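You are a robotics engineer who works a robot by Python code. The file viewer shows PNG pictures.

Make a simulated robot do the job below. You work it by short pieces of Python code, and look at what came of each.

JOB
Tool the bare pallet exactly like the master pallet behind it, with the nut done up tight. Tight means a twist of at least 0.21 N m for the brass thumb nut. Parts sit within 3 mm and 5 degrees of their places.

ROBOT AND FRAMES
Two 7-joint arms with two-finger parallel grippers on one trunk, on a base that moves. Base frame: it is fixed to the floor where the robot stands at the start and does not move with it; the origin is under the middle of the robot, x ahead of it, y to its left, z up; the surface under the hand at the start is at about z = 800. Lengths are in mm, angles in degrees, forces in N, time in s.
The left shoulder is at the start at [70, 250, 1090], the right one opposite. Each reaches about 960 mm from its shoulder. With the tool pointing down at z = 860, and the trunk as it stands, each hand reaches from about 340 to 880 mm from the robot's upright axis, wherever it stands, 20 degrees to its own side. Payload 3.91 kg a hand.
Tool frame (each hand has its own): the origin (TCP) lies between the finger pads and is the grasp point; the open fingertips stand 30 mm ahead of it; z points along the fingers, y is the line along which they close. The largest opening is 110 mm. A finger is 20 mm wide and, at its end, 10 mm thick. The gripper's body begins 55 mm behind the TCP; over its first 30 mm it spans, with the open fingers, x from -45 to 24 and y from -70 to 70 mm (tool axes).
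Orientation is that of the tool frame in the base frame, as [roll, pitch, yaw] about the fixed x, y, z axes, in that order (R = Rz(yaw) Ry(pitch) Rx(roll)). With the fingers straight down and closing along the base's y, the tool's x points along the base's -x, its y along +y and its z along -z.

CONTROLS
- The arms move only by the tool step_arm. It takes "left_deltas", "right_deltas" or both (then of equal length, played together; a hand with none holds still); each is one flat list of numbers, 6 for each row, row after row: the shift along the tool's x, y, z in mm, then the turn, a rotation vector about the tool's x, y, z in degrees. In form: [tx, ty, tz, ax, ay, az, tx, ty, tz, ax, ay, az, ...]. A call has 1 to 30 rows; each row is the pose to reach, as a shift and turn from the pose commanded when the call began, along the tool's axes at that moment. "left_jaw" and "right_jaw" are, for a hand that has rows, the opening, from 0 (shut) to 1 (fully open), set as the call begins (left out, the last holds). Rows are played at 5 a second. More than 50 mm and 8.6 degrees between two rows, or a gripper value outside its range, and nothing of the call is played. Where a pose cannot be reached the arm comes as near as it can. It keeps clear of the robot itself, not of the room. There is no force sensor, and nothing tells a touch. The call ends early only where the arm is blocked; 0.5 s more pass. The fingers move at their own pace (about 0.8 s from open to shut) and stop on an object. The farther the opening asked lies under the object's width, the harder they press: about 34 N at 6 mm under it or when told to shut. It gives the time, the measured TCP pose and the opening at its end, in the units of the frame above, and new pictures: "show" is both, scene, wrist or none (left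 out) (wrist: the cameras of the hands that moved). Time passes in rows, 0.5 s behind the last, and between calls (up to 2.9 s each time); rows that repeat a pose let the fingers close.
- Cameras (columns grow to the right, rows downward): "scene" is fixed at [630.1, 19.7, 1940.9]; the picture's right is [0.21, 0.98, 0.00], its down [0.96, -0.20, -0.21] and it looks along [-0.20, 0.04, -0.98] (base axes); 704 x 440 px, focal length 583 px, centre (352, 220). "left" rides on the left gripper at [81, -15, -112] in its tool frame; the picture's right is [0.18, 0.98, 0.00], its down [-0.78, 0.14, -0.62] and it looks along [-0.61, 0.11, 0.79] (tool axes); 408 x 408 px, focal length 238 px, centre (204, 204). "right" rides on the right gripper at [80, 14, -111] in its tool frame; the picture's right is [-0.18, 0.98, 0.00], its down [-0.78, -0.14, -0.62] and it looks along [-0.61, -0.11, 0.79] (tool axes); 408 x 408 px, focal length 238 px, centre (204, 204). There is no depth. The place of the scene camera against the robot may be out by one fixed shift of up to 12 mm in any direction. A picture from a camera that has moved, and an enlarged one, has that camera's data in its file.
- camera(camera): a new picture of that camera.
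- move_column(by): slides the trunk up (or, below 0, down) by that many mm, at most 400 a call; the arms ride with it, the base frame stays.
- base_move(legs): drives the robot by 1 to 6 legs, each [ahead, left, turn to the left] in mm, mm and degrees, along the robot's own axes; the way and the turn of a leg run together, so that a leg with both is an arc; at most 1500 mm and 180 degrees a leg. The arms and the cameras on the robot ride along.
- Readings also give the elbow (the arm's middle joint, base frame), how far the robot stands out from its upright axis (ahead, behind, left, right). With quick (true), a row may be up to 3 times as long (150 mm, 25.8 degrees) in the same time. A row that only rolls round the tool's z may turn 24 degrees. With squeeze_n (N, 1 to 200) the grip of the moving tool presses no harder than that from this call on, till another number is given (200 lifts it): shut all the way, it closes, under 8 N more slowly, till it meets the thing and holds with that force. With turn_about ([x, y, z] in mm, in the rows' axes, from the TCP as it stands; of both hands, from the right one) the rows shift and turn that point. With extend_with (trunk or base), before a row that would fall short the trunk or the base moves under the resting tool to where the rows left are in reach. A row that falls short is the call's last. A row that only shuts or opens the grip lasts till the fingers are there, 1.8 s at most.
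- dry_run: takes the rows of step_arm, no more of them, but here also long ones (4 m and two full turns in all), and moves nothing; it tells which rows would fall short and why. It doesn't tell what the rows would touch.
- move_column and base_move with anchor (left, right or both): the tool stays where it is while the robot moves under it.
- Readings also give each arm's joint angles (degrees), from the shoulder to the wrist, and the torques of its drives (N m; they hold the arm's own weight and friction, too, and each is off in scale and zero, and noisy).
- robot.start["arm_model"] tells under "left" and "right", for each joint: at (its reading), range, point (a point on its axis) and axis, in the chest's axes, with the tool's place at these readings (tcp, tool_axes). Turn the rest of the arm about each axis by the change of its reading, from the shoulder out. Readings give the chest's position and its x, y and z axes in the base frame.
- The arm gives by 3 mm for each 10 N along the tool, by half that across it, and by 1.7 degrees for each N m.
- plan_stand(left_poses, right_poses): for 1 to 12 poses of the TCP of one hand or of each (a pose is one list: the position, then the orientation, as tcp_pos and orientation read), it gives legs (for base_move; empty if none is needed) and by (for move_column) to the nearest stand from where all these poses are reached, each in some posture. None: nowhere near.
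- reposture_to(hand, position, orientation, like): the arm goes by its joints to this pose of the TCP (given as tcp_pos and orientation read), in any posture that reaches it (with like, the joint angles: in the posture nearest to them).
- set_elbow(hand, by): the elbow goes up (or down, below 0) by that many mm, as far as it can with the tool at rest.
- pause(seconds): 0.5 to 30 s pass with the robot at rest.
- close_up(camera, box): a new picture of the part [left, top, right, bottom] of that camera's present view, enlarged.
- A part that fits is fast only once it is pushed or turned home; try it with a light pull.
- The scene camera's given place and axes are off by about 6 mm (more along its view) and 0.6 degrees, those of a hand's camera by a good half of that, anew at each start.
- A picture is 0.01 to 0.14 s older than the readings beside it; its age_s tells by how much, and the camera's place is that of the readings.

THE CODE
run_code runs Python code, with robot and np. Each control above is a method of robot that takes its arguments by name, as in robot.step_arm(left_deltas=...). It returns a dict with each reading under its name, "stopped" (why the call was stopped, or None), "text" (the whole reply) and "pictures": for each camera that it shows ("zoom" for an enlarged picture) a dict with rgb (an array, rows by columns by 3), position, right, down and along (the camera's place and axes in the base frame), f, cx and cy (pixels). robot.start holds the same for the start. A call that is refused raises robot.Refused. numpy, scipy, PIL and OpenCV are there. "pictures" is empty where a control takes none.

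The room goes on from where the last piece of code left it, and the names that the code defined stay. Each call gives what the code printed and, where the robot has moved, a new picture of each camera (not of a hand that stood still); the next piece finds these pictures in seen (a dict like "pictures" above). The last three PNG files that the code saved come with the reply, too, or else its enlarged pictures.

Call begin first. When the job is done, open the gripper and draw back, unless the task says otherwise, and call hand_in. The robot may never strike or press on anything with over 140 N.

Request:
begin()

```text
The code runs in /workdir/runs/start0.
clock: 0.0
left_tcp_pos: [566.4, 387.9, 1129.6]
left_orientation: [180.0, -0.1, -180.0]
left_opening: 110.1
left_joint angles: [107.1, 57.8, -78.3, 92.9, 101.2, -115.3, 38.5]
left_joint torques: [22.13, -3.44, 11.77, -0.66, -0.21, -0.04, 0.06]
left_elbow: [287.7, 576.3, 1159.4]
right_tcp_pos: [660.4, -64.1, 1086.2]
right_orientation: [-179.9, -0.1, 180.0]
right_opening: 109.8
right_joint angles: [98.7, 17.1, -74.7, 73.0, -87.1, 109.4, -122.5]
right_joint torques: [29.74, 3.44, 9.67, -0.91, -0.41, 0.17, 0.66]
right_elbow: [453.0, -348.8, 1152.2]
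trunk travel left (down, up): [-525.0, 415.0]
robot x, y, heading: [0.6, -0.3, -0.0]
stands out: [716.0, 290.0, 656.0, 430.0]
chest position: [4.4, 1.3, 1090.7]
chest axes: [[1.0, 0.0, -0.0043], [0.0, 1.0, -0.0012], [0.0043, 0.0012, 1.0]]
at 0 s; pictures: scene, right, left
```

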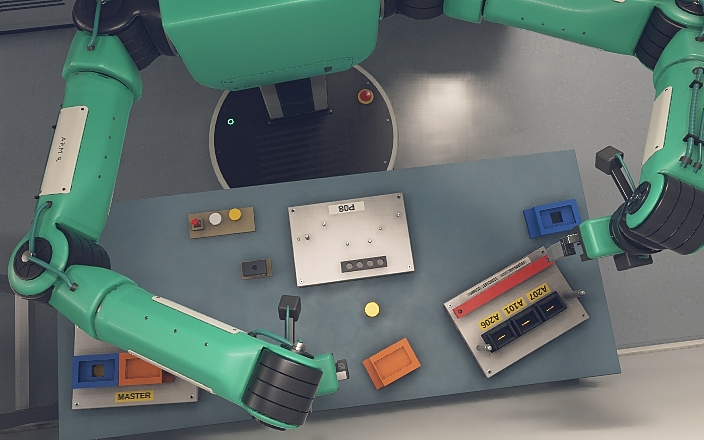

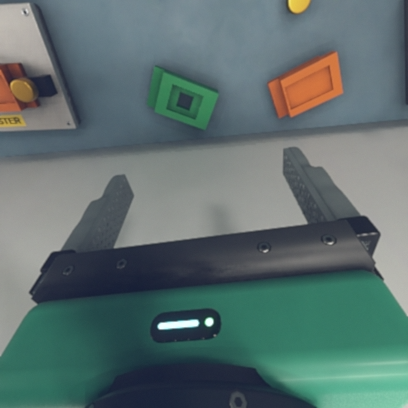

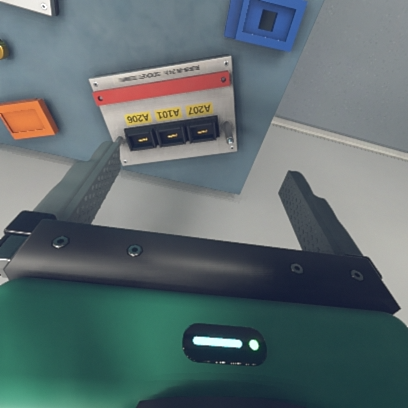

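```python
print(robot.start.keys())
print(robot.start['arm_model'])
for k,v in robot.start['pictures'].items():
    print(k,{a:b for a,b in v.items() if a!='rgb'})
r=robot.close_up(camera='scene',box=[270,180,430,300])
print(r['text'])
r=robot.close_up(camera='scene',box=[170,190,310,300])
r=robot.close_up(camera='scene',box=[50,310,220,430])
```

```text
dict_keys(['stopped', 'text', 'clock', 'left_tcp_pos', 'left_orientation', 'left_opening', 'left_joint angles', 'left_joint torques', 'left_elbow', 'right_tcp_pos', 'right_orientation', 'right_opening', 'right_joint angles', 'right_joint torques', 'right_elbow', 'trunk travel left (down, up)', 'robot x, y, heading', 'stands out', 'chest position', 'chest axes', 'pictures', 'arm_model'])
{'left': {'at': [107.09, 57.81, -78.29, 92.87, 101.22, -115.29, 38.53], 'range': [[-66.0, 170.0], [-23.0, 147.0], [-147.0, 147.0], [2.0, 144.0], [-164.0, 164.0], [-115.0, 115.0], [-172.0, 172.0]], 'point': [[65.3, 173.1, 0.8], [65.3, 248.7, 0.9], [126.3, 350.2, 20.1], [283.3, 576.7, 73.6], [377.6, 526.3, 128.3], [554.8, 384.5, 236.9], [555.2, 384.6, 181.9]], 'axis': [[0.0, -1.0, -0.0012], [-0.2979, -0.0011, 0.9546], [-0.5085, -0.8461, -0.1597], [0.4557, -0.107, -0.8837], [-0.7043, 0.5638, -0.4314], [-0.6227, -0.7824, -0.0061], [-0.0074, -0.0018, 1.0]], 'slides': [False, False, False, False, False, False, False], 'tcp': [556.2, 384.8, 46.9], 'tool_axes': [[-1.0, -0.0003, -0.0074], [-0.0003, 1.0, 0.0018], [0.0074, 0.0018, -1.0]]}, 'right': {'at': [98.74, 17.08, -74.67, 72.97, -87.14, 109.38, -122.52], 'range': [[-66.0, 170.0], [-23.0, 147.0], [-147.0, 147.0], [2.0, 144.0], [-164.0, 164.0], [-115.0, 115.0], [-172.0, 172.0]], 'point': [[65.3, -175.7, 0.4], [65.3, -251.3, 0.3], [178.6, -286.6, 18.2], [447.8, -350.4, 66.0], [524.2, -267.3, 106.9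], [651.1, -67.2, 191.7], [651.5, -67.2, 136.7]], 'axis': [[0.0, -1.0, -0.0012], [0.1562, 0.0012, -0.9877], [0.9442, -0.2938, 0.1489], [-0.2273, -0.2539, 0.9401], [0.5044, 0.7951, 0.3367], [-0.8433, 0.5374, -0.0057], [0.0076, 0.0013, -1.0]], 'slides': [False, False, False, False, False, False, False], 'tcp': [652.5, -67.0, 1.7], 'tool_axes': [[-1.0, -0.0001, -0.0076], [-0.0001, 1.0, 0.0013], [0.0076, 0.0013, -1.0]]}}
scene {'position': array([ 630.1,   19.7, 1940.9]), 'right': array([0.2056, 0.9786, 0.    ]), 'down': array([ 0.9577, -0.2012, -0.2057]), 'along': array([-0.2013,  0.0423, -0.9786]), 'f': 582.8, 'cx': 352.0, 'cy': 220.0, 'age_s': 0.105}
right {'position': array([ 582.6,  -49.9, 1196.9]), 'right': array([ 1.792e-01,  9.838e-01, -7.000e-04]), 'down': array([ 0.7762, -0.1409,  0.6145]), 'along': array([ 0.6045, -0.1106, -0.7889]), 'f': 237.7, 'cx': 204.0, 'cy': 204.0, 'age_s': 0.117}
left {'position': array([ 484. ,  373.6, 1243.4]), 'right': array([-1.791e-01,  9.838e-01,  9.000e-04]), 'down': array([0.7754, 0.1406, 0.6156]), 'along': array([ 0.6055,  0.1109, -0.7881]), 'f': 237.7, 'cx': 204.0, 'cy': 204.0, 'age_s': 0.103}
3.67 times; it has an f, cx and cy of its own
at 0 s; pictures: 002_zoom.png, 003_zoom.png, 004_zoom.png
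```

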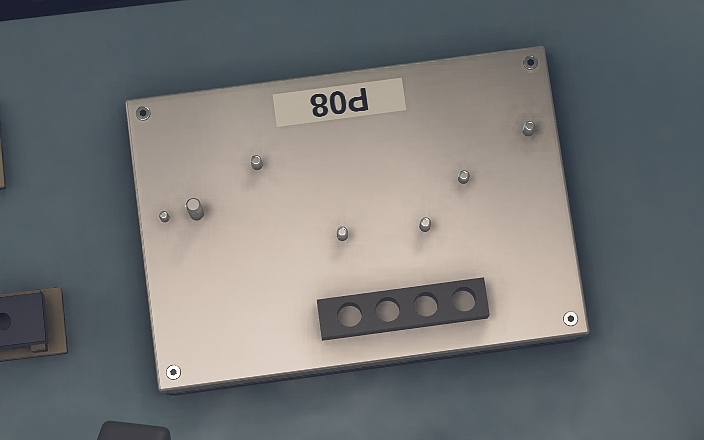

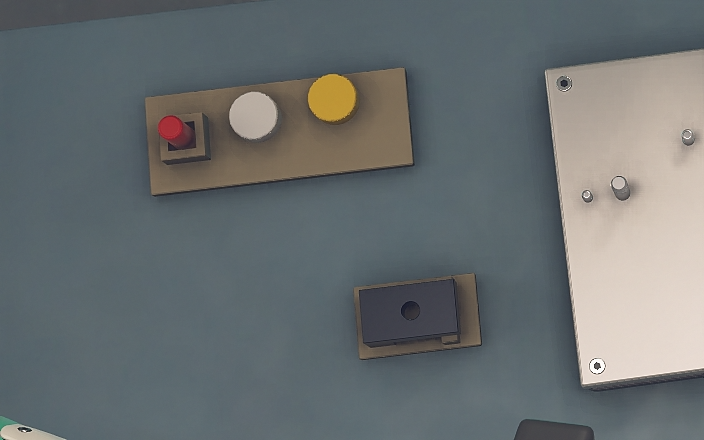

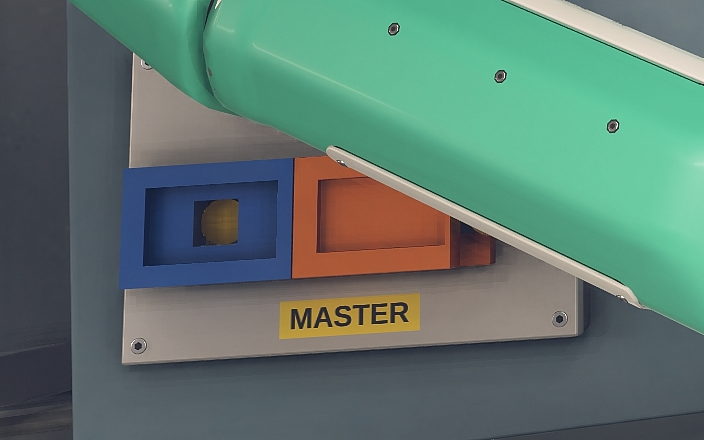

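```python
import numpy as np, cv2
from PIL import Image
from scipy.spatial.transform import Rotation as Rot
np.set_printoptions(precision=2,suppress=True,linewidth=150)
def ray(p,u,v):
    d=np.array(p['along'])+np.array(p['right'])*(u-p['cx'])/p['f']+np.array(p['down'])*(v-p['cy'])/p['f']
    return np.array(p['position'],float),d/np.linalg.norm(d)
def onz(p,u,v,z):
    o,d=ray(p,u,v); return o+d*(z-o[2])/d[2]
def proj(p,X):
    X=np.array(X,float)-np.array(p['position']); z=X@np.array(p['along'])
    return np.stack([p['cx']+p['f']*(X@np.array(p['right']))/z,p['cy']+p['f']*(X@np.array(p['down']))/z],-1)
def tri(obs):
    A=np.zeros((3,3));b=np.zeros(3)
    for p,u,v in obs:
        o,d=ray(p,u,v);M=np.eye(3)-np.outer(d,d);A+=M;b+=M@o
    X=np.linalg.solve(A,b)
    return X,[np.round(proj(p,X)-[u,v],1) for p,u,v in obs]
S0=robot.start['pictures']['scene']
for n,(u,v) in dict(bareTL=(289,207),bareTR=(401,192),bareBR=(413,270),bareBL=(297,285),mBL=(72,409),mBR=(199,402),orange=(391,363),blue=(553,217),yel=(372,309),clamp=(256,269),red=(196,223),white=(215,218),nut=(235,214),tabTR=(575,150),tabBR=(620,374)).items():
    print(n,onz(S0,u,v,810))
print(onz(robot.start['pictures']['right'],185,98,820))
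r=robot.close_up(camera='scene',box=[430,220,610,390])
r=robot.close_up(camera='scene',box=[340,290,440,400])
r=robot.close_up(camera='scene',box=[510,180,600,250])
```

```text
bareTL [345.77 -48.8  810.  ]
bareTR [361.56 176.42 810.  ]
bareBR [519.29 164.39 810.  ]
bareBL [501.5  -62.16 810.  ]
mBL [ 641.46 -513.78  810.  ]
mBR [ 677.6  -281.17  810.  ]
orange [682.24  83.9  810.  ]
blue [473.55 460.29 810.  ]
yel [576.36  70.26 810.  ]
clamp [ 454.49 -134.52  810.  ]
red [ 339.88 -235.05  810.  ]
white [ 337.61 -196.62  810.  ]
nut [ 337.75 -156.44  810.  ]
tabTR [348.34 542.43 810.  ]
tabBR [790.28 500.48 810.  ]
[669.14 -94.72 820.  ]
at 0 s; pictures: 005_zoom.png, 006_zoom.png, 007_zoom.png
```

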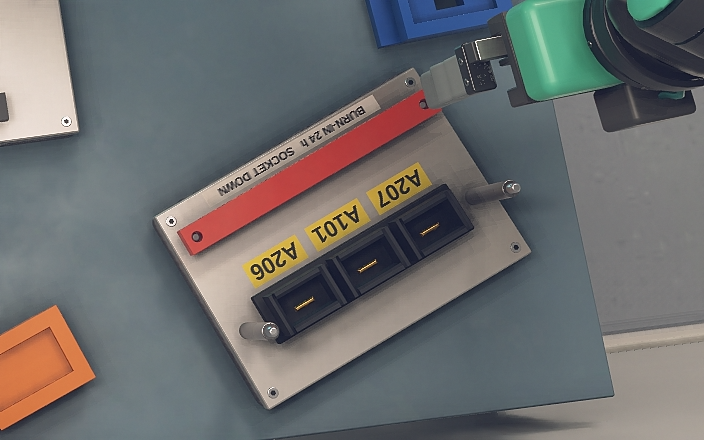

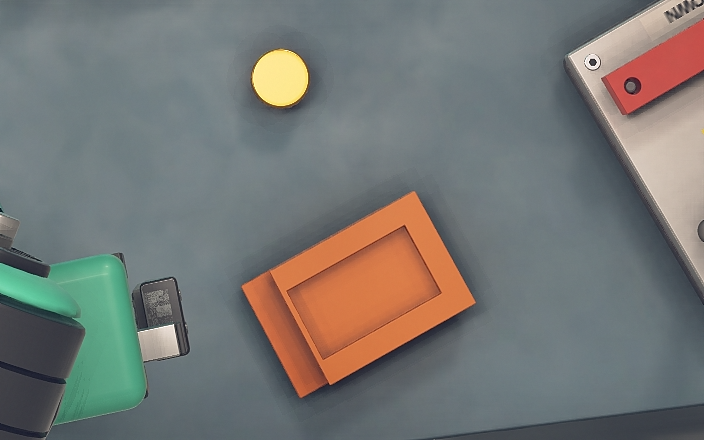

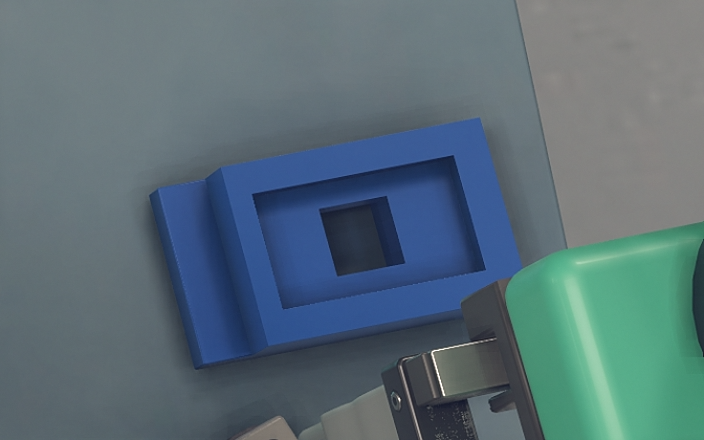

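```python
ST=dict(robot.start)
def upd(r):
    for k,v in r.items():
        if k not in('pictures',): ST[k]=v
    return r
def Rm(o): return Rot.from_euler('xyz',o,degrees=True).as_matrix()
def pose(h): return np.array(ST[h+'_tcp_pos'],float),Rm(ST[h+'_orientation'])
CMD={h:pose(h) for h in('left','right')}
def Rdown(yaw=0,tilt=0):
    # yaw: turn about base z from the start orientation; tilt>0: fingers lean forward (away from camera side)
    return Rot.from_euler('z',yaw,degrees=True).as_matrix()@Rot.from_euler('y',-tilt,degrees=True).as_matrix()@np.diag([-1.,1,-1])
def rows_for(h,wps,step=40,ang=7.5):
    p0,R0=CMD[h]; rows=[]; pa,Ra=p0,R0; ps=[]
    for pb,Rb in wps:
        pb=np.array(pb,float)
        rv=Rot.from_matrix(Ra.T@Rb).as_rotvec()
        n=max(1,int(np.ceil(np.linalg.norm(pb-pa)/step-1e-6)),int(np.ceil(np.degrees(np.linalg.norm(rv))/ang-1e-6)))
        for i in range(1,n+1):
            ps.append((pa+(pb-pa)*i/n,Ra@Rot.from_rotvec(rv*i/n).as_matrix()))
        pa,Ra=pb,Rb
    return ps
def enc(base,ps):
    p0,R0=base; out=[]
    for p,R in ps:
        out+=list(R0.T@(p-p0))+list(Rot.from_matrix(R0.T@R).as_rotvec(degrees=True))
    return [float(x) for x in out]
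def play(h,ps,jaw=None,show='none',**kw):
    r=None
    for i in range(0,len(ps),30):
        ch=ps[i:i+30]
        a={h+'_deltas':enc(CMD[h],ch)}
        if jaw is not None: a[h+'_jaw']=float(jaw)
        if show!='none' and i+30>=len(ps): a['show']=show
        r=upd(robot.step_arm(**a,**kw))
        CMD[h]=ch[-1]
        if r['stopped'] or 'short' in r['text']:
            print('!!',r['stopped'],r['text'][:600]); CMD[h]=pose(h); break
    return r
def err(h):
    p,R=pose(h); return p-CMD[h][0], Rot.from_matrix(R@CMD[h][1].T).as_rotvec(degrees=True)
def go(h,p=None,R=None,jaw=None,step=40,ang=7.5,hold=0,via=[],q=False,**kw):
    if p is None:p=CMD[h][0]
    if R is None:R=CMD[h][1]
    ps=rows_for(h,list(via)+[(p,R)],step,ang); ps+= [ps[-1]]*hold
    r=play(h,ps,jaw,**kw)
    if not q:
        e=err(h); print(h,'at',pose(h)[0],'err',e[0],e[1],'open',ST[h+'_opening'],'t',ST['clock'])
    return r
def dry(h,wps):
    r=robot.dry_run(**{h+'_deltas':enc(CMD[h],[(np.array(p,float),R) for p,R in wps])}); print(r['text']); return r
dry('right',[([470,-400,1060],Rdown(0))])
r=go('right',[470,-400,1060],Rdown(0))
print(r['text'])
r=robot.close_up(camera='scene',box=[50,290,220,430])
```

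```text
every row is in reach
right at [ 470.7 -402.  1058.6] err [ 0.7 -2.  -1.4] [ 0.1 -0.1  0. ] open 109.8 t 3.1
clock: 3.1
left_tcp_pos: [565.9, 386.7, 1130.2]
left_orientation: [180.0, -0.1, -180.0]
left_opening: 110.1
left_joint angles: [107.2, 57.6, -78.3, 92.4, 101.3, -115.5, 38.3]
left_joint torques: [22.36, -3.06, 11.66, -0.86, -0.22, -0.02, 0.05]
left_elbow: [291.0, 578.2, 1158.5]
right_tcp_pos: [470.7, -402.0, 1058.6]
right_orientation: [179.9, 0.1, 180.0]
right_opening: 109.8
right_joint angles: [105.3, 73.0, -81.6, 113.9, -76.2, 108.7, -136.5]
right_joint torques: [16.39, -1.06, 9.37, -1.86, -0.53, 0.16, 0.6]
right_elbow: [202.1, -627.2, 1123.3]
right joints allow a turn about the tool's z of: [310.0, -30.0]
trunk travel left (down, up): [-525.0, 415.0]
robot x, y, heading: [0.6, -0.3, -0.0]
stands out: [624.0, 290.0, 654.0, 702.0]
chest position: [3.4, 0.8, 1087.0]
chest axes: [[1.0, -0.0001, -0.0033], [0.0001, 1.0, 0.0001], [0.0033, -0.0001, 1.0]]
at 3 s; pictures: scene, right, 010_zoom.png
```

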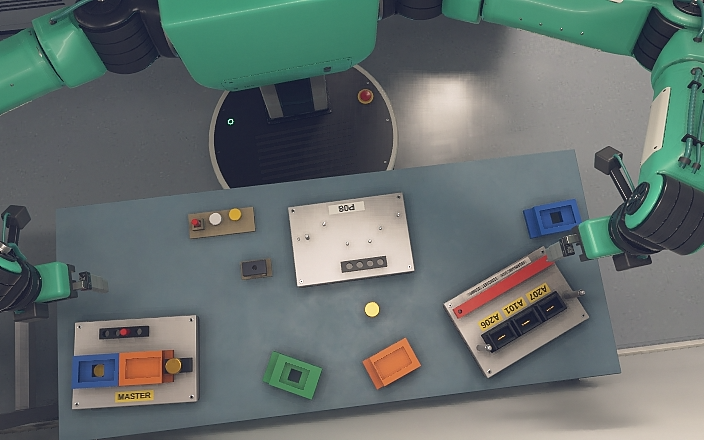

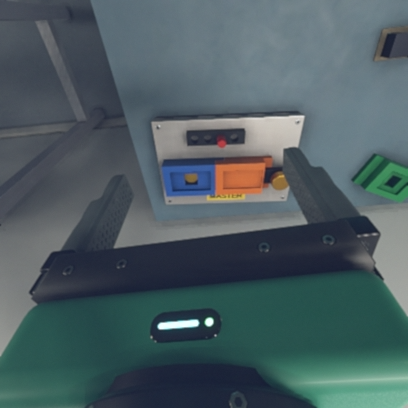

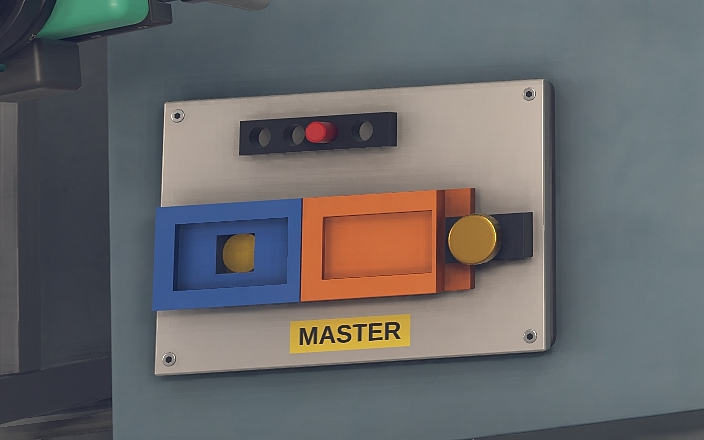

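```python
PIC={}
def cu(cam,box,name=None):
    r=robot.close_up(camera=cam,box=[float(b) for b in box]); p=r['pictures']['zoom']
    if name: PIC[name]=p
    return p
def cua(cam,X,half,name=None,asp=None):
    # close-up about world point X, half = half size in px of the camera
    p=robot.camera(camera=cam)['pictures'][cam]
    u,v=proj(p,X); H,W=p['rgb'].shape[:2]
    hw=half*(W/H); hh=half
    u=np.clip(u,hw,W-hw); v=np.clip(v,hh,H-hh)
    return cu(cam,[round(u-hw),round(v-hh),round(u+hw),round(v+hh)],name)
cu('right',[140,80,320,240],'m1')
cu('scene',[65,340,150,400],'ms1')
cu('scene',[125,340,210,400],'ms2')
print(PIC['m1']['rgb'].shape)
```

```text
(408, 408, 3)
at 3 s; pictures: 012_zoom.png, 013_zoom.png, 014_zoom.png
```

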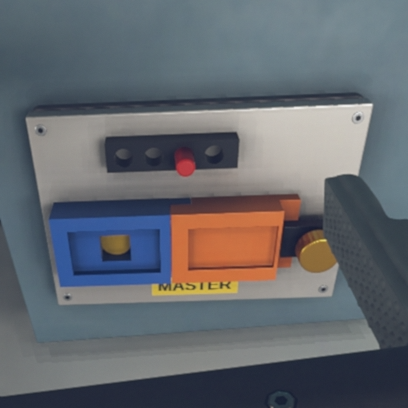

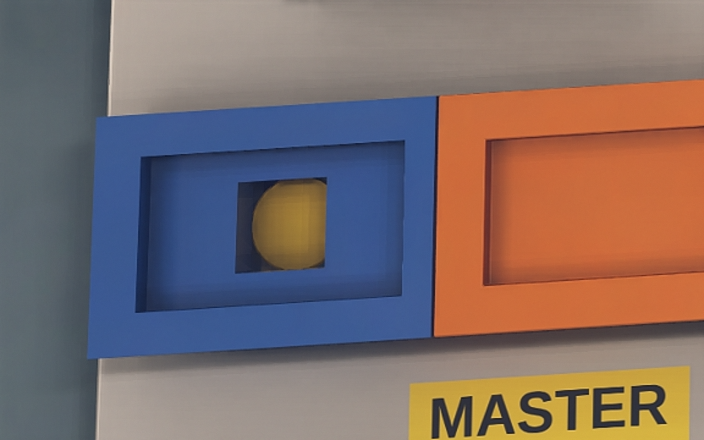

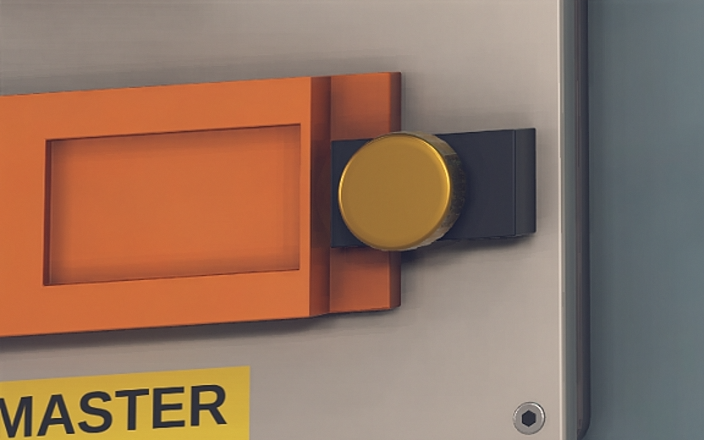

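```python
S1=seen['scene']
print(onz(S1,135,365,825))
r=go('right',[615,-400,970],Rdown(0),show='wrist')
PIC['mA']=r['pictures']['right']
cu('right',[80,0,330,250],'mAz')
```

```text
[ 587.21 -383.55  825.  ]
right at [ 614.7 -401.1  966.5] err [-0.3 -1.1 -3.5] [ 0.1  0.1 -0. ] open 109.8 t 4.6
at 5 s; pictures: scene, right, 016_zoom.png
```

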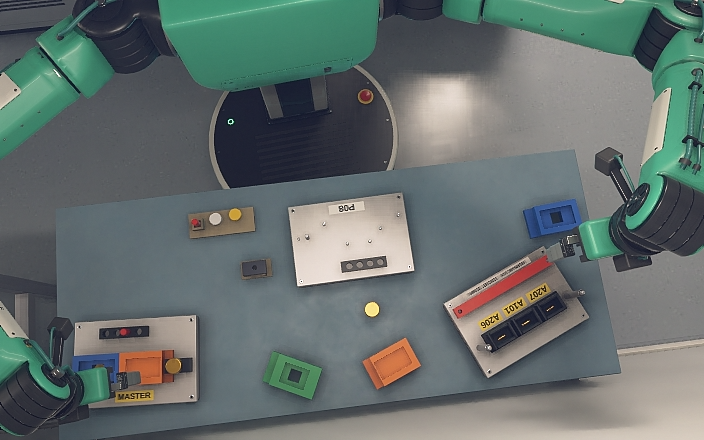

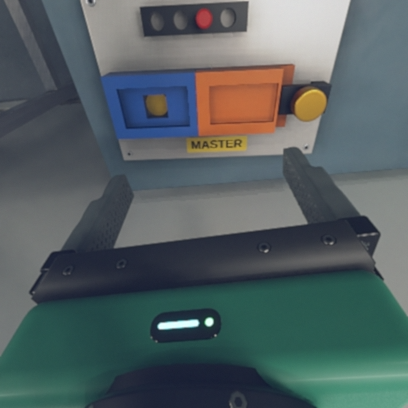

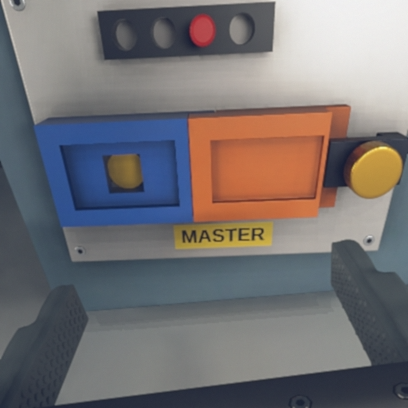

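```python
r=go('right',[520,-385,900],Rdown(0,35),show='wrist')
p=PIC['mB']=r['pictures']['right']
print(proj(p,[587,-383,825]))
cua('right',[587,-430,825],60,'mBz1')
cua('right',[600,-320,825],60,'mBz2')
```

```text
right at [ 519.2 -384.8  898.8] err [-0.8  0.2 -1.2] [ 0.16 -0.   -0.09] open 109.8 t 6.0
[209.65 144.11]
at 6 s; pictures: scene, right, 020_zoom.png, 022_zoom.png
```

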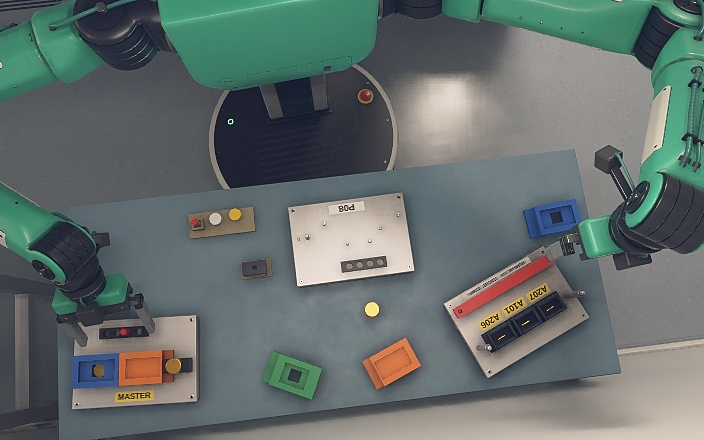

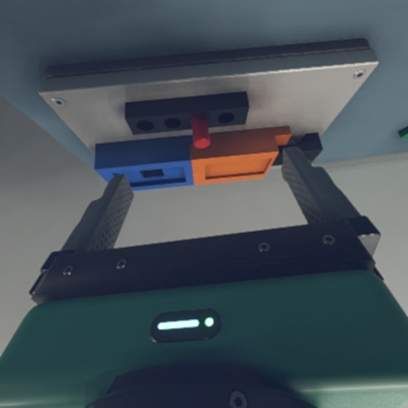

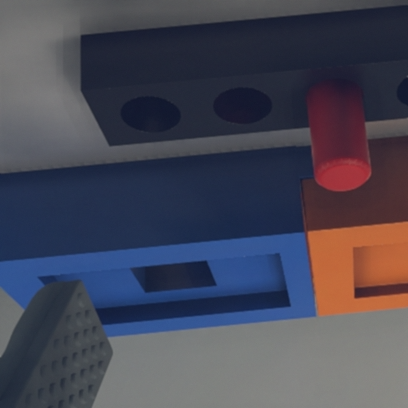

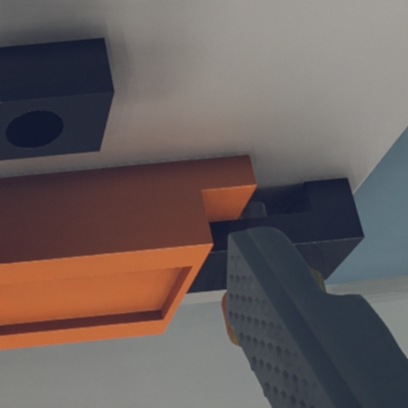

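```python
r=go('right',[535,-315,905],Rdown(0,30),show='wrist')
p=PIC['mC']=r['pictures']['right']
cua('right',[612,-305,835],45,'mCz1')
cua('right',[590,-385,830],50,'mCz2')
```

```text
right at [ 536.5 -314.4  905.3] err [1.5 0.6 0.3] [-0.   0.  -0.1] open 109.8 t 7.1
at 7 s; pictures: scene, right, 026_zoom.png, 028_zoom.png
```

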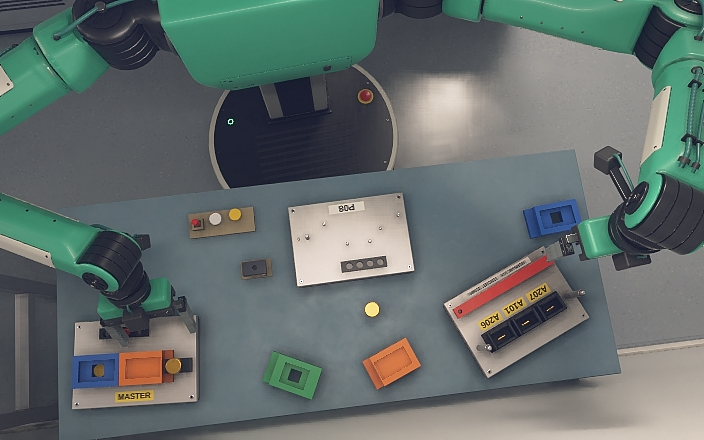

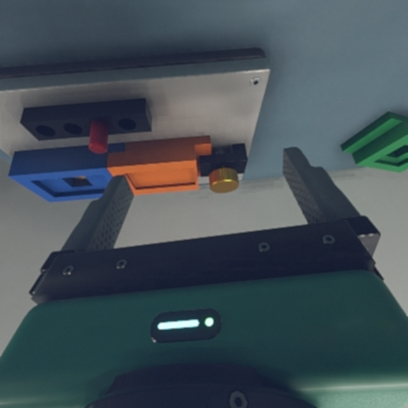

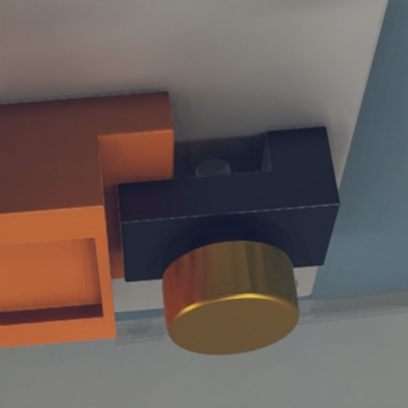

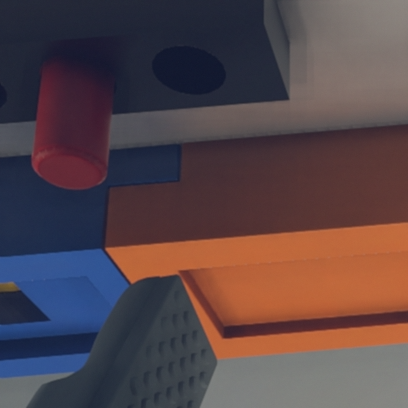

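```python
dry('right',[([520,-300,980],Rdown(0,10)),([400,-190,950],Rdown(0,0))])
r=go('right',[400,-190,950],Rdown(0,0),via=[([520,-300,980],Rdown(0,10))],show='wrist')
p=PIC['tA']=r['pictures']['right']
cua('right',[338,-195,815],70,'tAz1')
cua('right',[455,-135,815],45,'tAz2')
```

```text
every row is in reach
right at [ 398.3 -189.6  950.7] err [-1.7  0.4  0.7] [-0.  -0.1 -0. ] open 109.8 t 9.2
at 9 s; pictures: scene, right, 033_zoom.png, 035_zoom.png
```

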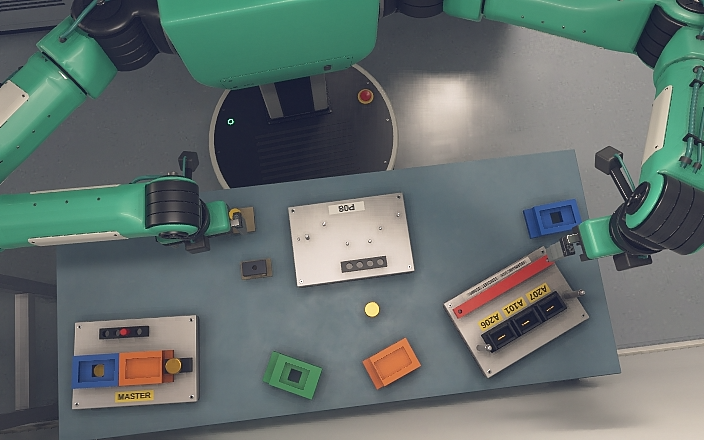

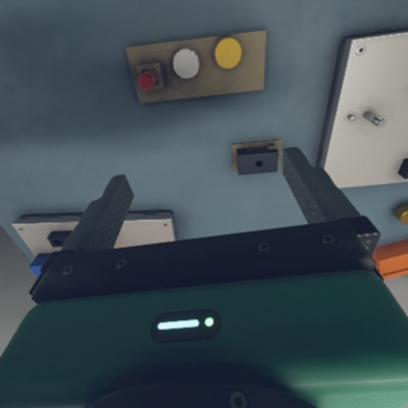

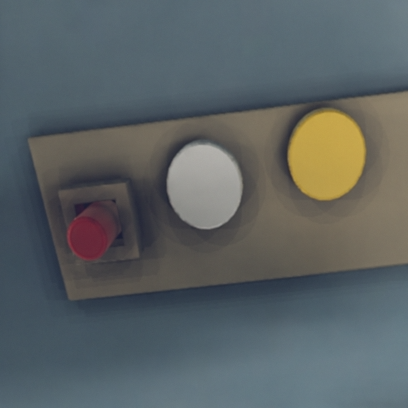

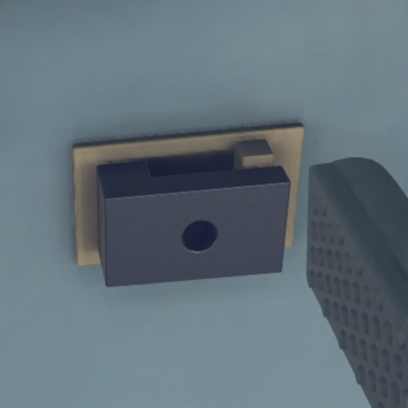

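```python
def snap(h,name=None):
    p=robot.camera(camera=h)['pictures'][h]; p['tcp']=pose(h) if h!='scene' else None
    if name: PIC[name]=p
    return p
def zoomat(h,base,X,half=34):
    u,v=proj(base,X); H,W=base['rgb'].shape[:2]
    hw=half*(W/H); hh=half
    u=np.clip(u,hw,W-hw); v=np.clip(v,hh,H-hh)
    p=cu(h,[round(u-hw),round(v-hh),round(u+hw),round(v+hh)]); p['tcp']=base.get('tcp'); return p
def save(img,name): Image.fromarray(np.ascontiguousarray(img)).save(name)
r=go('right',[455,57,990],Rdown(0,0),hold=2)
p=snap('right','b0')
cu('right',[90,0,330,240],'b0z')
print(ST['text'])
```

```text
right at [456.   55.8 991.4] err [ 1.  -1.2  1.4] [-0.  -0.1 -0. ] open 109.8 t 11.2
clock: 11.2
left_tcp_pos: [566.7, 385.6, 1130.8]
left_orientation: [180.0, -0.1, -180.0]
left_opening: 110.1
left_joint angles: [106.9, 58.0, -78.8, 93.3, 101.2, -114.6, 38.6]
left_joint torques: [21.87, -2.63, 11.71, -0.75, -0.32, 0.04, 0.04]
left_elbow: [286.9, 579.8, 1165.6]
right_tcp_pos: [456.0, 55.8, 991.4]
right_orientation: [-180.0, 0.1, 180.0]
right_opening: 109.8
right_joint angles: [97.8, 12.0, -84.7, 106.1, -81.0, 94.4, -85.1]
right_joint torques: [23.78, 3.49, 10.84, -1.22, -0.54, 0.1, 0.53]
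right_elbow: [460.6, -313.4, 1149.6]
right joints allow a turn about the tool's z of: [310.0, -80.0]
trunk travel left (down, up): [-530.0, 410.0]
robot x, y, heading: [0.6, -0.3, -0.0]
stands out: [624.0, 290.0, 657.0, 372.0]
chest position: [4.6, 1.5, 1095.1]
chest axes: [[1.0, -0.0001, -0.0039], [0.0001, 1.0, -0.001], [0.0039, 0.001, 1.0]]
at 11 s; pictures: scene, right, 039_zoom.png
```

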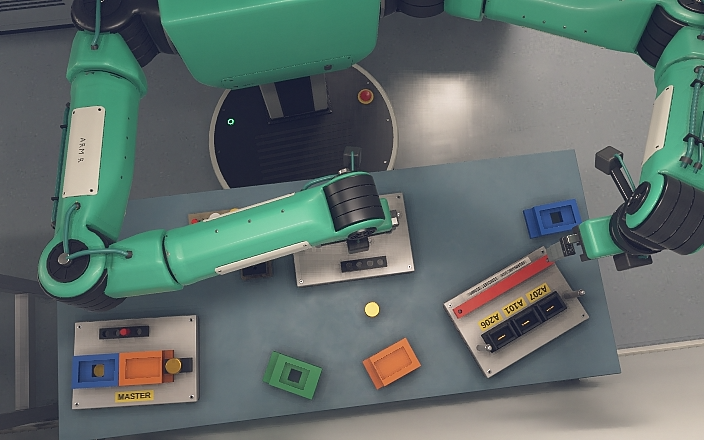

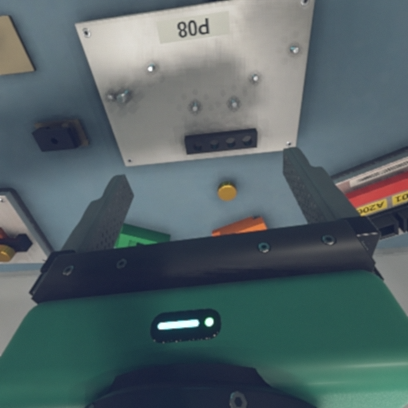

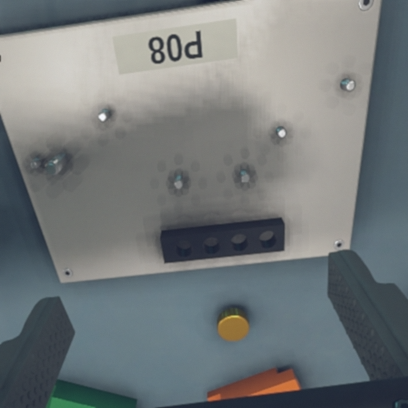

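```python
p=PIC['b0']
sc=[]
for (a,b),(c,d) in zip([(86,33),(304,2),(289,144),(129,162)],[(292.5,211),(398,197),(408.8,267),(300.8,281.5)]):
    X,e=tri([(p,a,b),(S0,c,d)]); print(X,e); sc.append(onz(p,a,b,815))
sc=np.array(sc);print(sc)
VIEWS=[]
def survey(h,pts,half=34):
    b=snap(h); v={'base':b,'tcp':pose(h),'h':h,'z':{}}
    for n,X in pts.items():
        u,w=proj(b,X)
        if 3<u<405 and 3<w<405: v['z'][n]=zoomat(h,b,X,half)
    VIEWS.append(v); return v
def crop(p,X,s=50,k=2):
    u,v=proj(p,X); M=np.float32([[k,0,s*k-k*u],[0,k,s*k-k*v]])
    return cv2.warpAffine(p['rgb'],M,(2*s*k,2*s*k),flags=cv2.INTER_CUBIC)
PTS={'s%d'%i:sc[i] for i in range(4)}
survey('right',PTS)
for pos,yaw,tilt in [([430,57,960],0,0),([432,50,990],-45,0),([432,50,990],-90,0),([432,50,990],-135,0),([432,57,990],-180,0)]:
    dry('right',[(pos,Rdown(yaw,tilt))])
    go('right',pos,Rdown(yaw,tilt),hold=2,ang=8)
    survey('right',PTS)
save(np.vstack([np.hstack([crop(v['z'][n],PTS[n],80,1) if n in v['z'] else np.zeros((160,160,3),np.uint8) for v in VIEWS]) for n in PTS]),'m.png')
save(np.vstack([np.hstack([v['base']['rgb'] for v in VIEWS[:3]]),np.hstack([v['base']['rgb'] for v in VIEWS[3:6]])]),'m2.png')
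```

```text
[364.01 -40.27 832.25] [array([-4. , -3.6]), array([1.3, 1.4])]
[378.31 161.88 832.2 ] [array([ 4.6, -4.8]), array([-1.4,  1.7])]
[514.24 153.73 827.2 ] [array([ 1.6, -0.5]), array([-0.9,  0.5])]
[499.93 -50.64 830.87] [array([-1.6, -0.4]), array([1. , 0.4])]
[[366.64 -44.95 815.  ]
 [381.18 163.81 815.  ]
 [520.78 155.39 815.  ]
 [508.23 -55.86 815.  ]]
every row is in reach
right at [430.7  55.5 960.5] err [ 0.7 -1.5  0.5] [-0.  -0.1 -0. ] open 109.8 t 12.6
every row is in reach
right at [433.9  49.  990.7] err [ 1.9 -1.   0.7] [ 0.07  0.07 -0.2 ] open 109.8 t 14.3
every row is in reach
right at [432.4  48.6 990.2] err [ 0.4 -1.4  0.2] [ 0.1 -0.1 -0. ] open 109.8 t 16.0
every row is in reach
right at [432.3  49.1 990.4] err [ 0.3 -0.9  0.4] [ 0.07  0.07 -0.1 ] open 109.8 t 17.7
every row is in reach
right at [432.1  56.3 990. ] err [ 0.1 -0.7  0. ] [-0.  -0.3 -0.1] open 109.8 t 19.4
at 19 s; pictures: scene, right, m.png, m2.png
```

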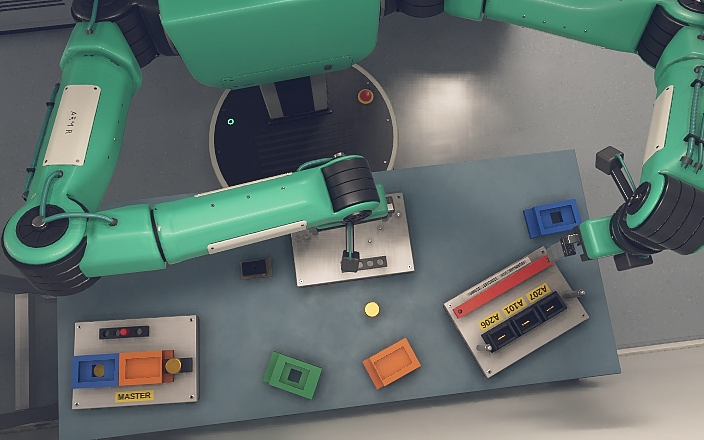

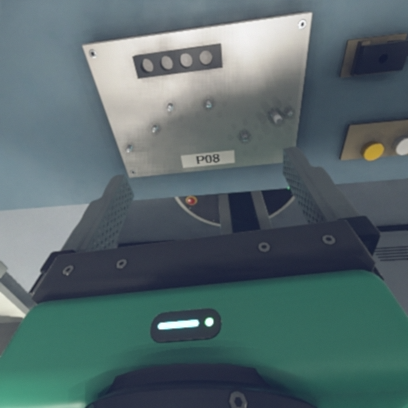

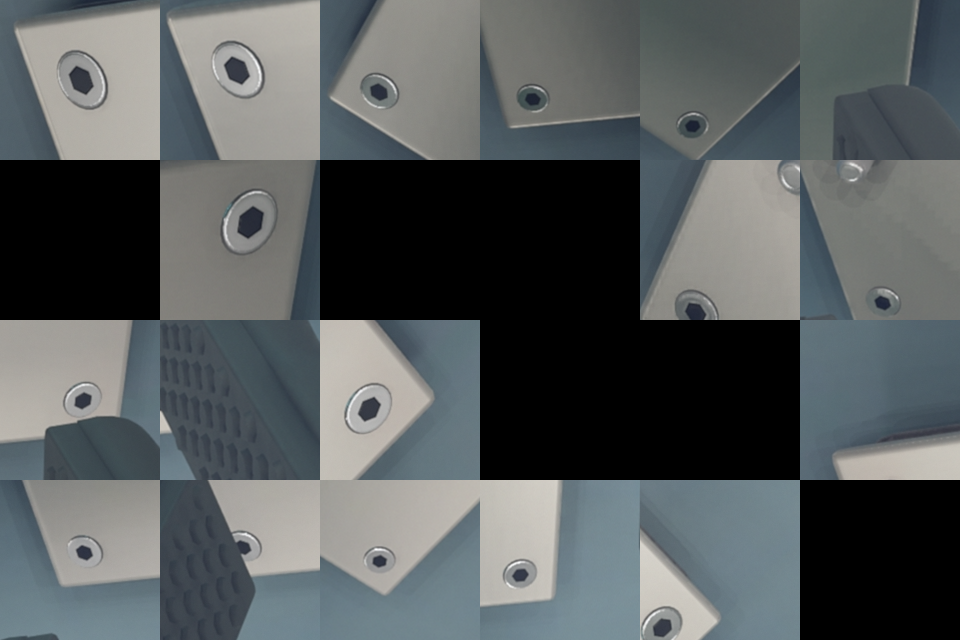

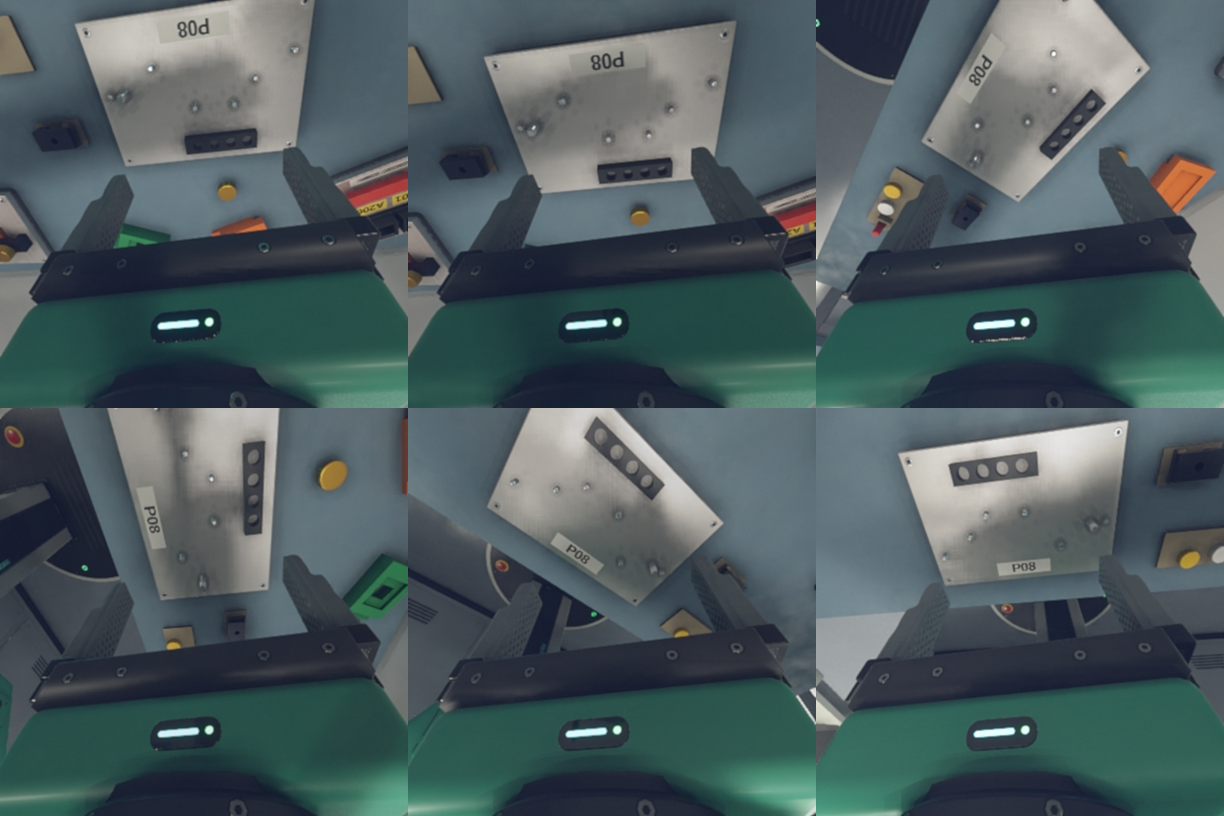

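```python
def camRT(p): return np.array(p['position'],float),np.column_stack([p['right'],p['down'],p['along']])
for v in VIEWS:
    c,Rc=camRT(v['base']); t,R=v['tcp']
    print(R.T@(c-t), Rot.from_matrix(R.T@Rc).as_euler('xyz',degrees=True))
print({k:v for k,v in VIEWS[0]['z']['s0'].items() if k not in('rgb',)})
def hexc(p,uv,rad=70):
    g=cv2.GaussianBlur(p['rgb'].astype(np.float32).mean(2),(0,0),1.0)
    best=None
    H,W=g.shape
    for th in (55,65,75,90):
        n,lab,st,cen=cv2.connectedComponentsWithStats((g<th).astype(np.uint8))
        for i in range(1,n):
            x,y,w,h,a=st[i]
            if 40<a<1800 and 0.55<a/(w*h) and max(w,h)<2.0*min(w,h) and np.hypot(*(cen[i]-uv))<rad:
                m=(lab==i).astype(np.uint8); ring=cv2.dilate(m,np.ones((9,9)))-cv2.dilate(m,np.ones((5,5)))
                lo=np.median(g[m>0]); hi=np.median(g[ring>0])
                if hi-lo<20: continue
                d=cv2.dilate(m,np.ones((7,7)))
                wgt=np.clip((hi-g)/(hi-lo),0,1); wgt=np.clip((wgt-0.3)/0.4,0,1)*d
                yy,xx=np.mgrid[:H,:W]
                c=np.array([(wgt*xx).sum(),(wgt*yy).sum()])/wgt.sum()+0.5
                s=np.hypot(*(c-uv))
                if best is None or s<best[0]-2: best=(s,c)
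    return None if best is None else best[1]
OBS=[]
for i,v in enumerate(VIEWS):
    for n,z in v['z'].items():
        X=PTS[n].copy(); X[2]=828; X[:2]=X[:2]
        c=hexc(z,proj(z,PTS[n]),110)
        print(i,n,c, None if c is None else c-proj(z,PTS[n]))
        if c is not None: OBS.append((i,n,z,c))
for n in PTS:
    print(n,tri([(z,c[0],c[1]) for i,m,z,c in OBS if m==n]))
```

```text
[  80.01   14.9  -110.94] [-37.98   0.06 100.35]
[  80.41   13.5  -110.74] [-37.92   0.05 100.35]
[  78.66   14.5  -111.16] [-37.98   0.01 100.22]
[  81.7    16.6  -111.73] [-38.04  -0.05 100.25]
[  80.57   14.44 -112.73] [-37.92   0.09 100.22]
[  81.02   14.66 -112.58] [-38.01  -0.06 100.21]
{'position': array([ 375.8,   70.7, 1102.2]), 'right': array([0.18, 0.98, 0.  ]), 'down': array([ 0.77, -0.14,  0.62]), 'along': array([ 0.61, -0.11, -0.79]), 'f': 1426.2, 'cx': 912.0, 'cy': 1224.0, 'age_s': 0.116, 'tcp': (array([456. ,  55.8, 991.4]), array([[-1.,  0.,  0.],
       [ 0.,  1., -0.],
       [-0., -0., -1.]]))}
0 s0 [205.06 198.37] [1.14 0.25]
0 s2 [207.23 204.92] [3.18 0.84]
0 s3 [208.35 196.81] [ 4.38 -7.23]
1 s0 [201.25 191.96] [-3.13 -9.53]
1 s1 [217.51 183.91] [ 10.7  -17.54]
1 s2 None None
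1 s3 [204.32 189.97] [  2.13 -12.05]
2 s0 [180.08 214.18] [-21.05  12.08]
2 s2 [174.32 211.44] [-30.59   9.21]
2 s3 [183.09 205.89] [-20.45   1.34]
3 s0 [178.28 222.26] [-27.37  19.38]
3 s3 [166.51 219.79] [-39.59  15.31]
4 s0 [174.27 248.92] [-27.35  46.25]
4 s1 [176.47 276.05] [-24.62  73.19]
4 s3 [143.53 272.94] [-57.61  68.01]
5 s0 None None
5 s1 [203.96 266.54] [ 2.54 63.23]
5 s2 [219.86 310.87] [ 16.07 108.  ]
s0 (array([365.79, -34.75, 839.74]), [array([ -5., -14.]), array([ 0.3, 16.5]), array([ 0.2, -5.2]), array([-1.5,  4.3]), array([-0.4, -4.7])])
s1 (array([376.82, 158.  , 837.48]), [array([10.1, -1.3]), array([ 1.6, -1.5]), array([5.4, 0.1])])
s2 (array([506.52, 148.17, 842.11]), [array([ 1. , -4.3]), array([5.8, 3.3]), array([3.5, 1.3])])
s3 (array([494.61, -44.6 , 837.08]), [array([-3.5, -8.7]), array([ 0.2, 11.8]), array([-0.2, -4.8]), array([-2.5,  3. ]), array([ 1.9, -6.1])])
at 19 s; pictures: none, as the robot has not moved
```

```python
PTS={'s0':np.array([365.8,-34.8,838]),'s1':np.array([377.5,158,838]),'s2':np.array([506,148.5,838]),'s3':np.array([494.6,-44.6,838])}
survey('right',PTS)
def Rq(yaw,tilt,side=0): return Rdown(yaw,tilt)@Rot.from_euler('x',side,degrees=True).as_matrix()
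for pos,yaw,tilt,side in [([440,57,1080],-180,0,0),([520,20,1010],-180,20,0),([440,120,1040],-90,5,0),([430,10,1060],-90,-12,0),([440,-30,1040],0,0,-15),([440,120,1040],0,0,15),([540,57,1000],0,-25,0),([400,57,990],0,15,0),([440,57,1100],0,0,0)]:
    rr=robot.dry_run(right_deltas=enc(CMD['right'],[(np.array(pos,float),Rq(yaw,tilt,side))]))
    if 'every row' not in rr['text']: print(rr['text']); continue
    go('right',pos,Rq(yaw,tilt,side),hold=3,ang=8)
    survey('right',PTS)
V=VIEWS[6:]
save(np.vstack([np.hstack([crop(v['z'][n],PTS[n],50,1) if n in v['z'] else np.zeros((100,100,3),np.uint8) for v in V]) for n in PTS]),'m.png')
```

```text
right at [ 439.8   55.4 1083.2] err [-0.2 -1.6  3.2] [ 0.1 -0.3  0.2] open 109.8 t 20.7
right at [ 519.4   19.5 1010.5] err [-0.6 -0.5  0.5] [-0.  -0.1 -0. ] open 109.8 t 22.2
right at [ 441.2  117.6 1039.3] err [ 1.2 -2.4 -0.7] [-0.   -0.1  -0.19] open 109.8 t 25.2
right at [ 430.8    7.2 1058.6] err [ 0.8 -2.8 -1.4] [ 0.   -0.2   0.06] open 109.8 t 26.7
right at [ 442.5  -30.5 1039.8] err [ 2.5 -0.5 -0.2] [ 0.1 -0.   0. ] open 109.8 t 29.8
right at [ 438.9  119.1 1041. ] err [-1.1 -0.9  1. ] [ 0.2  0.1 -0. ] open 109.8 t 31.5
right at [ 541.    55.9 1000.7] err [ 1.  -1.1  0.7] [-0.  -0.2  0. ] open 109.8 t 33.3
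right at [401.   54.4 990.5] err [ 1.  -2.6  0.5] [ 0.29 -0.1  -0.02] open 109.8 t 35.2
right at [ 441.8   54.8 1101. ] err [ 1.8 -2.2  1. ] [-0.   0.2  0. ] open 109.8 t 36.4
at 36 s; pictures: scene, right, m.png
```

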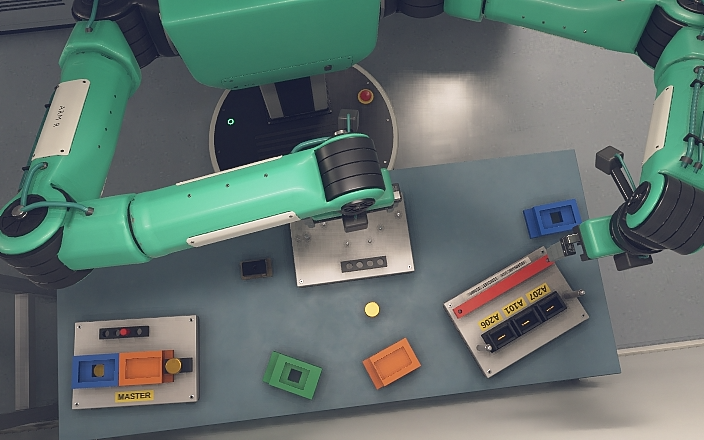

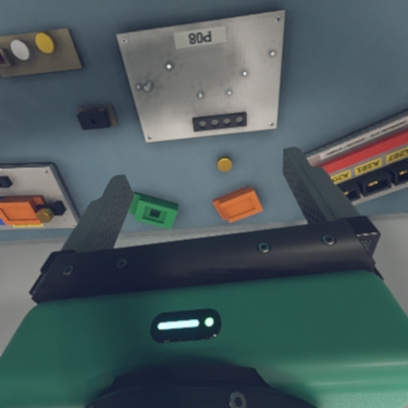

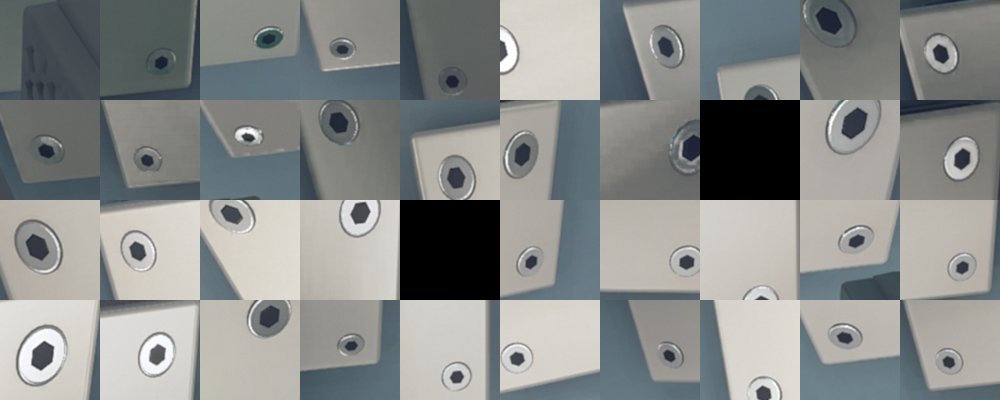

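```python
from scipy.optimize import least_squares
for i,v in enumerate(VIEWS):
    if i<6: continue
    for n,z in v['z'].items():
        c=hexc(z,proj(z,PTS[n]),80)
        if c is not None: OBS.append((i,n,z,c))
print(len(OBS))
offs=np.array([v['tcp'][1].T@(camRT(v['base'])[0]-v['tcp'][0]) for v in VIEWS]); print(offs.mean(0),offs.std(0))
MT={'right':offs.mean(0)}
MR={'right':Rot.from_matrix([v['tcp'][1].T@camRT(v['base'])[1] for v in VIEWS]).mean().as_matrix()}
def toolest(h,p):
    # average of the TCP reading and of the tool pose implied by the picture
    c,Rc=camRT(p); t,R=p['tcp']
    R2=Rc@MR[h].T; Ra=Rot.from_matrix([R,R2]).mean().as_matrix()
    return (t+c-Ra@MT[h])/2,Ra
def nrm(z,c): return np.array([(c[0]-z['cx'])/z['f'],(c[1]-z['cy'])/z['f']])
TE=[toolest('right',v['base']) for v in VIEWS]
SG={'s0':(-1,-1),'s1':(-1,1),'s2':(1,1),'s3':(1,-1)}
def Rz(a): return Rot.from_euler('z',a,degrees=True).as_matrix()
def res(x,obs,full=False,usek=False):
    mt=MT['right']+x[:3]; mr=MR['right']@Rot.from_rotvec(x[3:6],degrees=True).as_matrix()
    c0=x[6:9]; Rp=Rz(x[9]); a,b=x[10:12]; fs=x[12]; k1=x[13]
    dv=x[14:].reshape(-1,6); out=[]
    for i,n,z,c in obs:
        t,R=TE[i]; t=t+dv[i,:3]; R=Rot.from_rotvec(dv[i,3:],degrees=True).as_matrix()@R
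        X=c0+Rp@np.array([SG[n][0]*a/2,SG[n][1]*b/2,0])
        Xc=mr.T@(R.T@(X-t)-mt); q=Xc[:2]/Xc[2]; q=q*(1+fs+k1*(q@q))
        out+=list((q-nrm(z,c))*1426/0.7)
    if full: return np.array(out).reshape(-1,2)*0.7
    out+=list((dv[:,:3]/0.6).ravel())+list((dv[:,3:]/0.07).ravel())+list(x[:3]/5)+list(x[3:6]/0.6)+[fs/(0.02 if usek else 1e-5),k1/(0.05 if usek else 1e-5)]
    return np.array(out)
x0=np.r_[np.zeros(6),436,57,830,-5,130,195,0,0,np.zeros(6*len(VIEWS))]
for usek in(False,True):
    s=least_squares(res,x0,args=(OBS,False,usek),loss='soft_l1',f_scale=2)
    print(s.cost,np.round(s.x[:14],4).tolist())
    e=res(s.x,OBS,True); print('rms',np.sqrt((e**2).mean()),[(o[0],o[1],np.round(ee,1).tolist()) for o,ee in zip(OBS,e) if np.hypot(*ee)>2])
    print(s.x[14:].reshape(-1,6).std(0))
    print('sd',np.sqrt(np.diag(np.linalg.inv(s.jac.T@s.jac)))[:14])
```

```text
53
[  80.36   14.7  -111.88] [1.03 0.82 0.83]
17.387181499351726 [5.4682, 1.875, -4.4447, 0.1562, -0.199, 0.0066, 435.7877, 57.1568, 821.8781, -3.8713, 139.4643, 209.1953, -0.0, 0.0]
rms 0.1811373357357465 []
[0.36 0.44 0.31 0.02 0.02 0.04]
sd [0.46 0.57 1.69 0.05 0.16 0.17 0.18 0.19 0.97 0.22 0.55 0.83 0.   0.  ]
17.2590014282057 [5.3128, 1.8188, -4.4156, 0.1495, -0.1894, -0.0036, 435.7872, 57.1589, 821.9546, -3.8582, 139.5735, 209.3674, -0.0013, -0.0006]
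rms 0.178421619827045 []
[0.36 0.44 0.31 0.02 0.02 0.04]
sd [0.56 0.59 1.69 0.05 0.16 0.17 0.18 0.19 0.98 0.23 0.62 0.91 0.   0.  ]
at 36 s; pictures: none, as the robot has not moved
```

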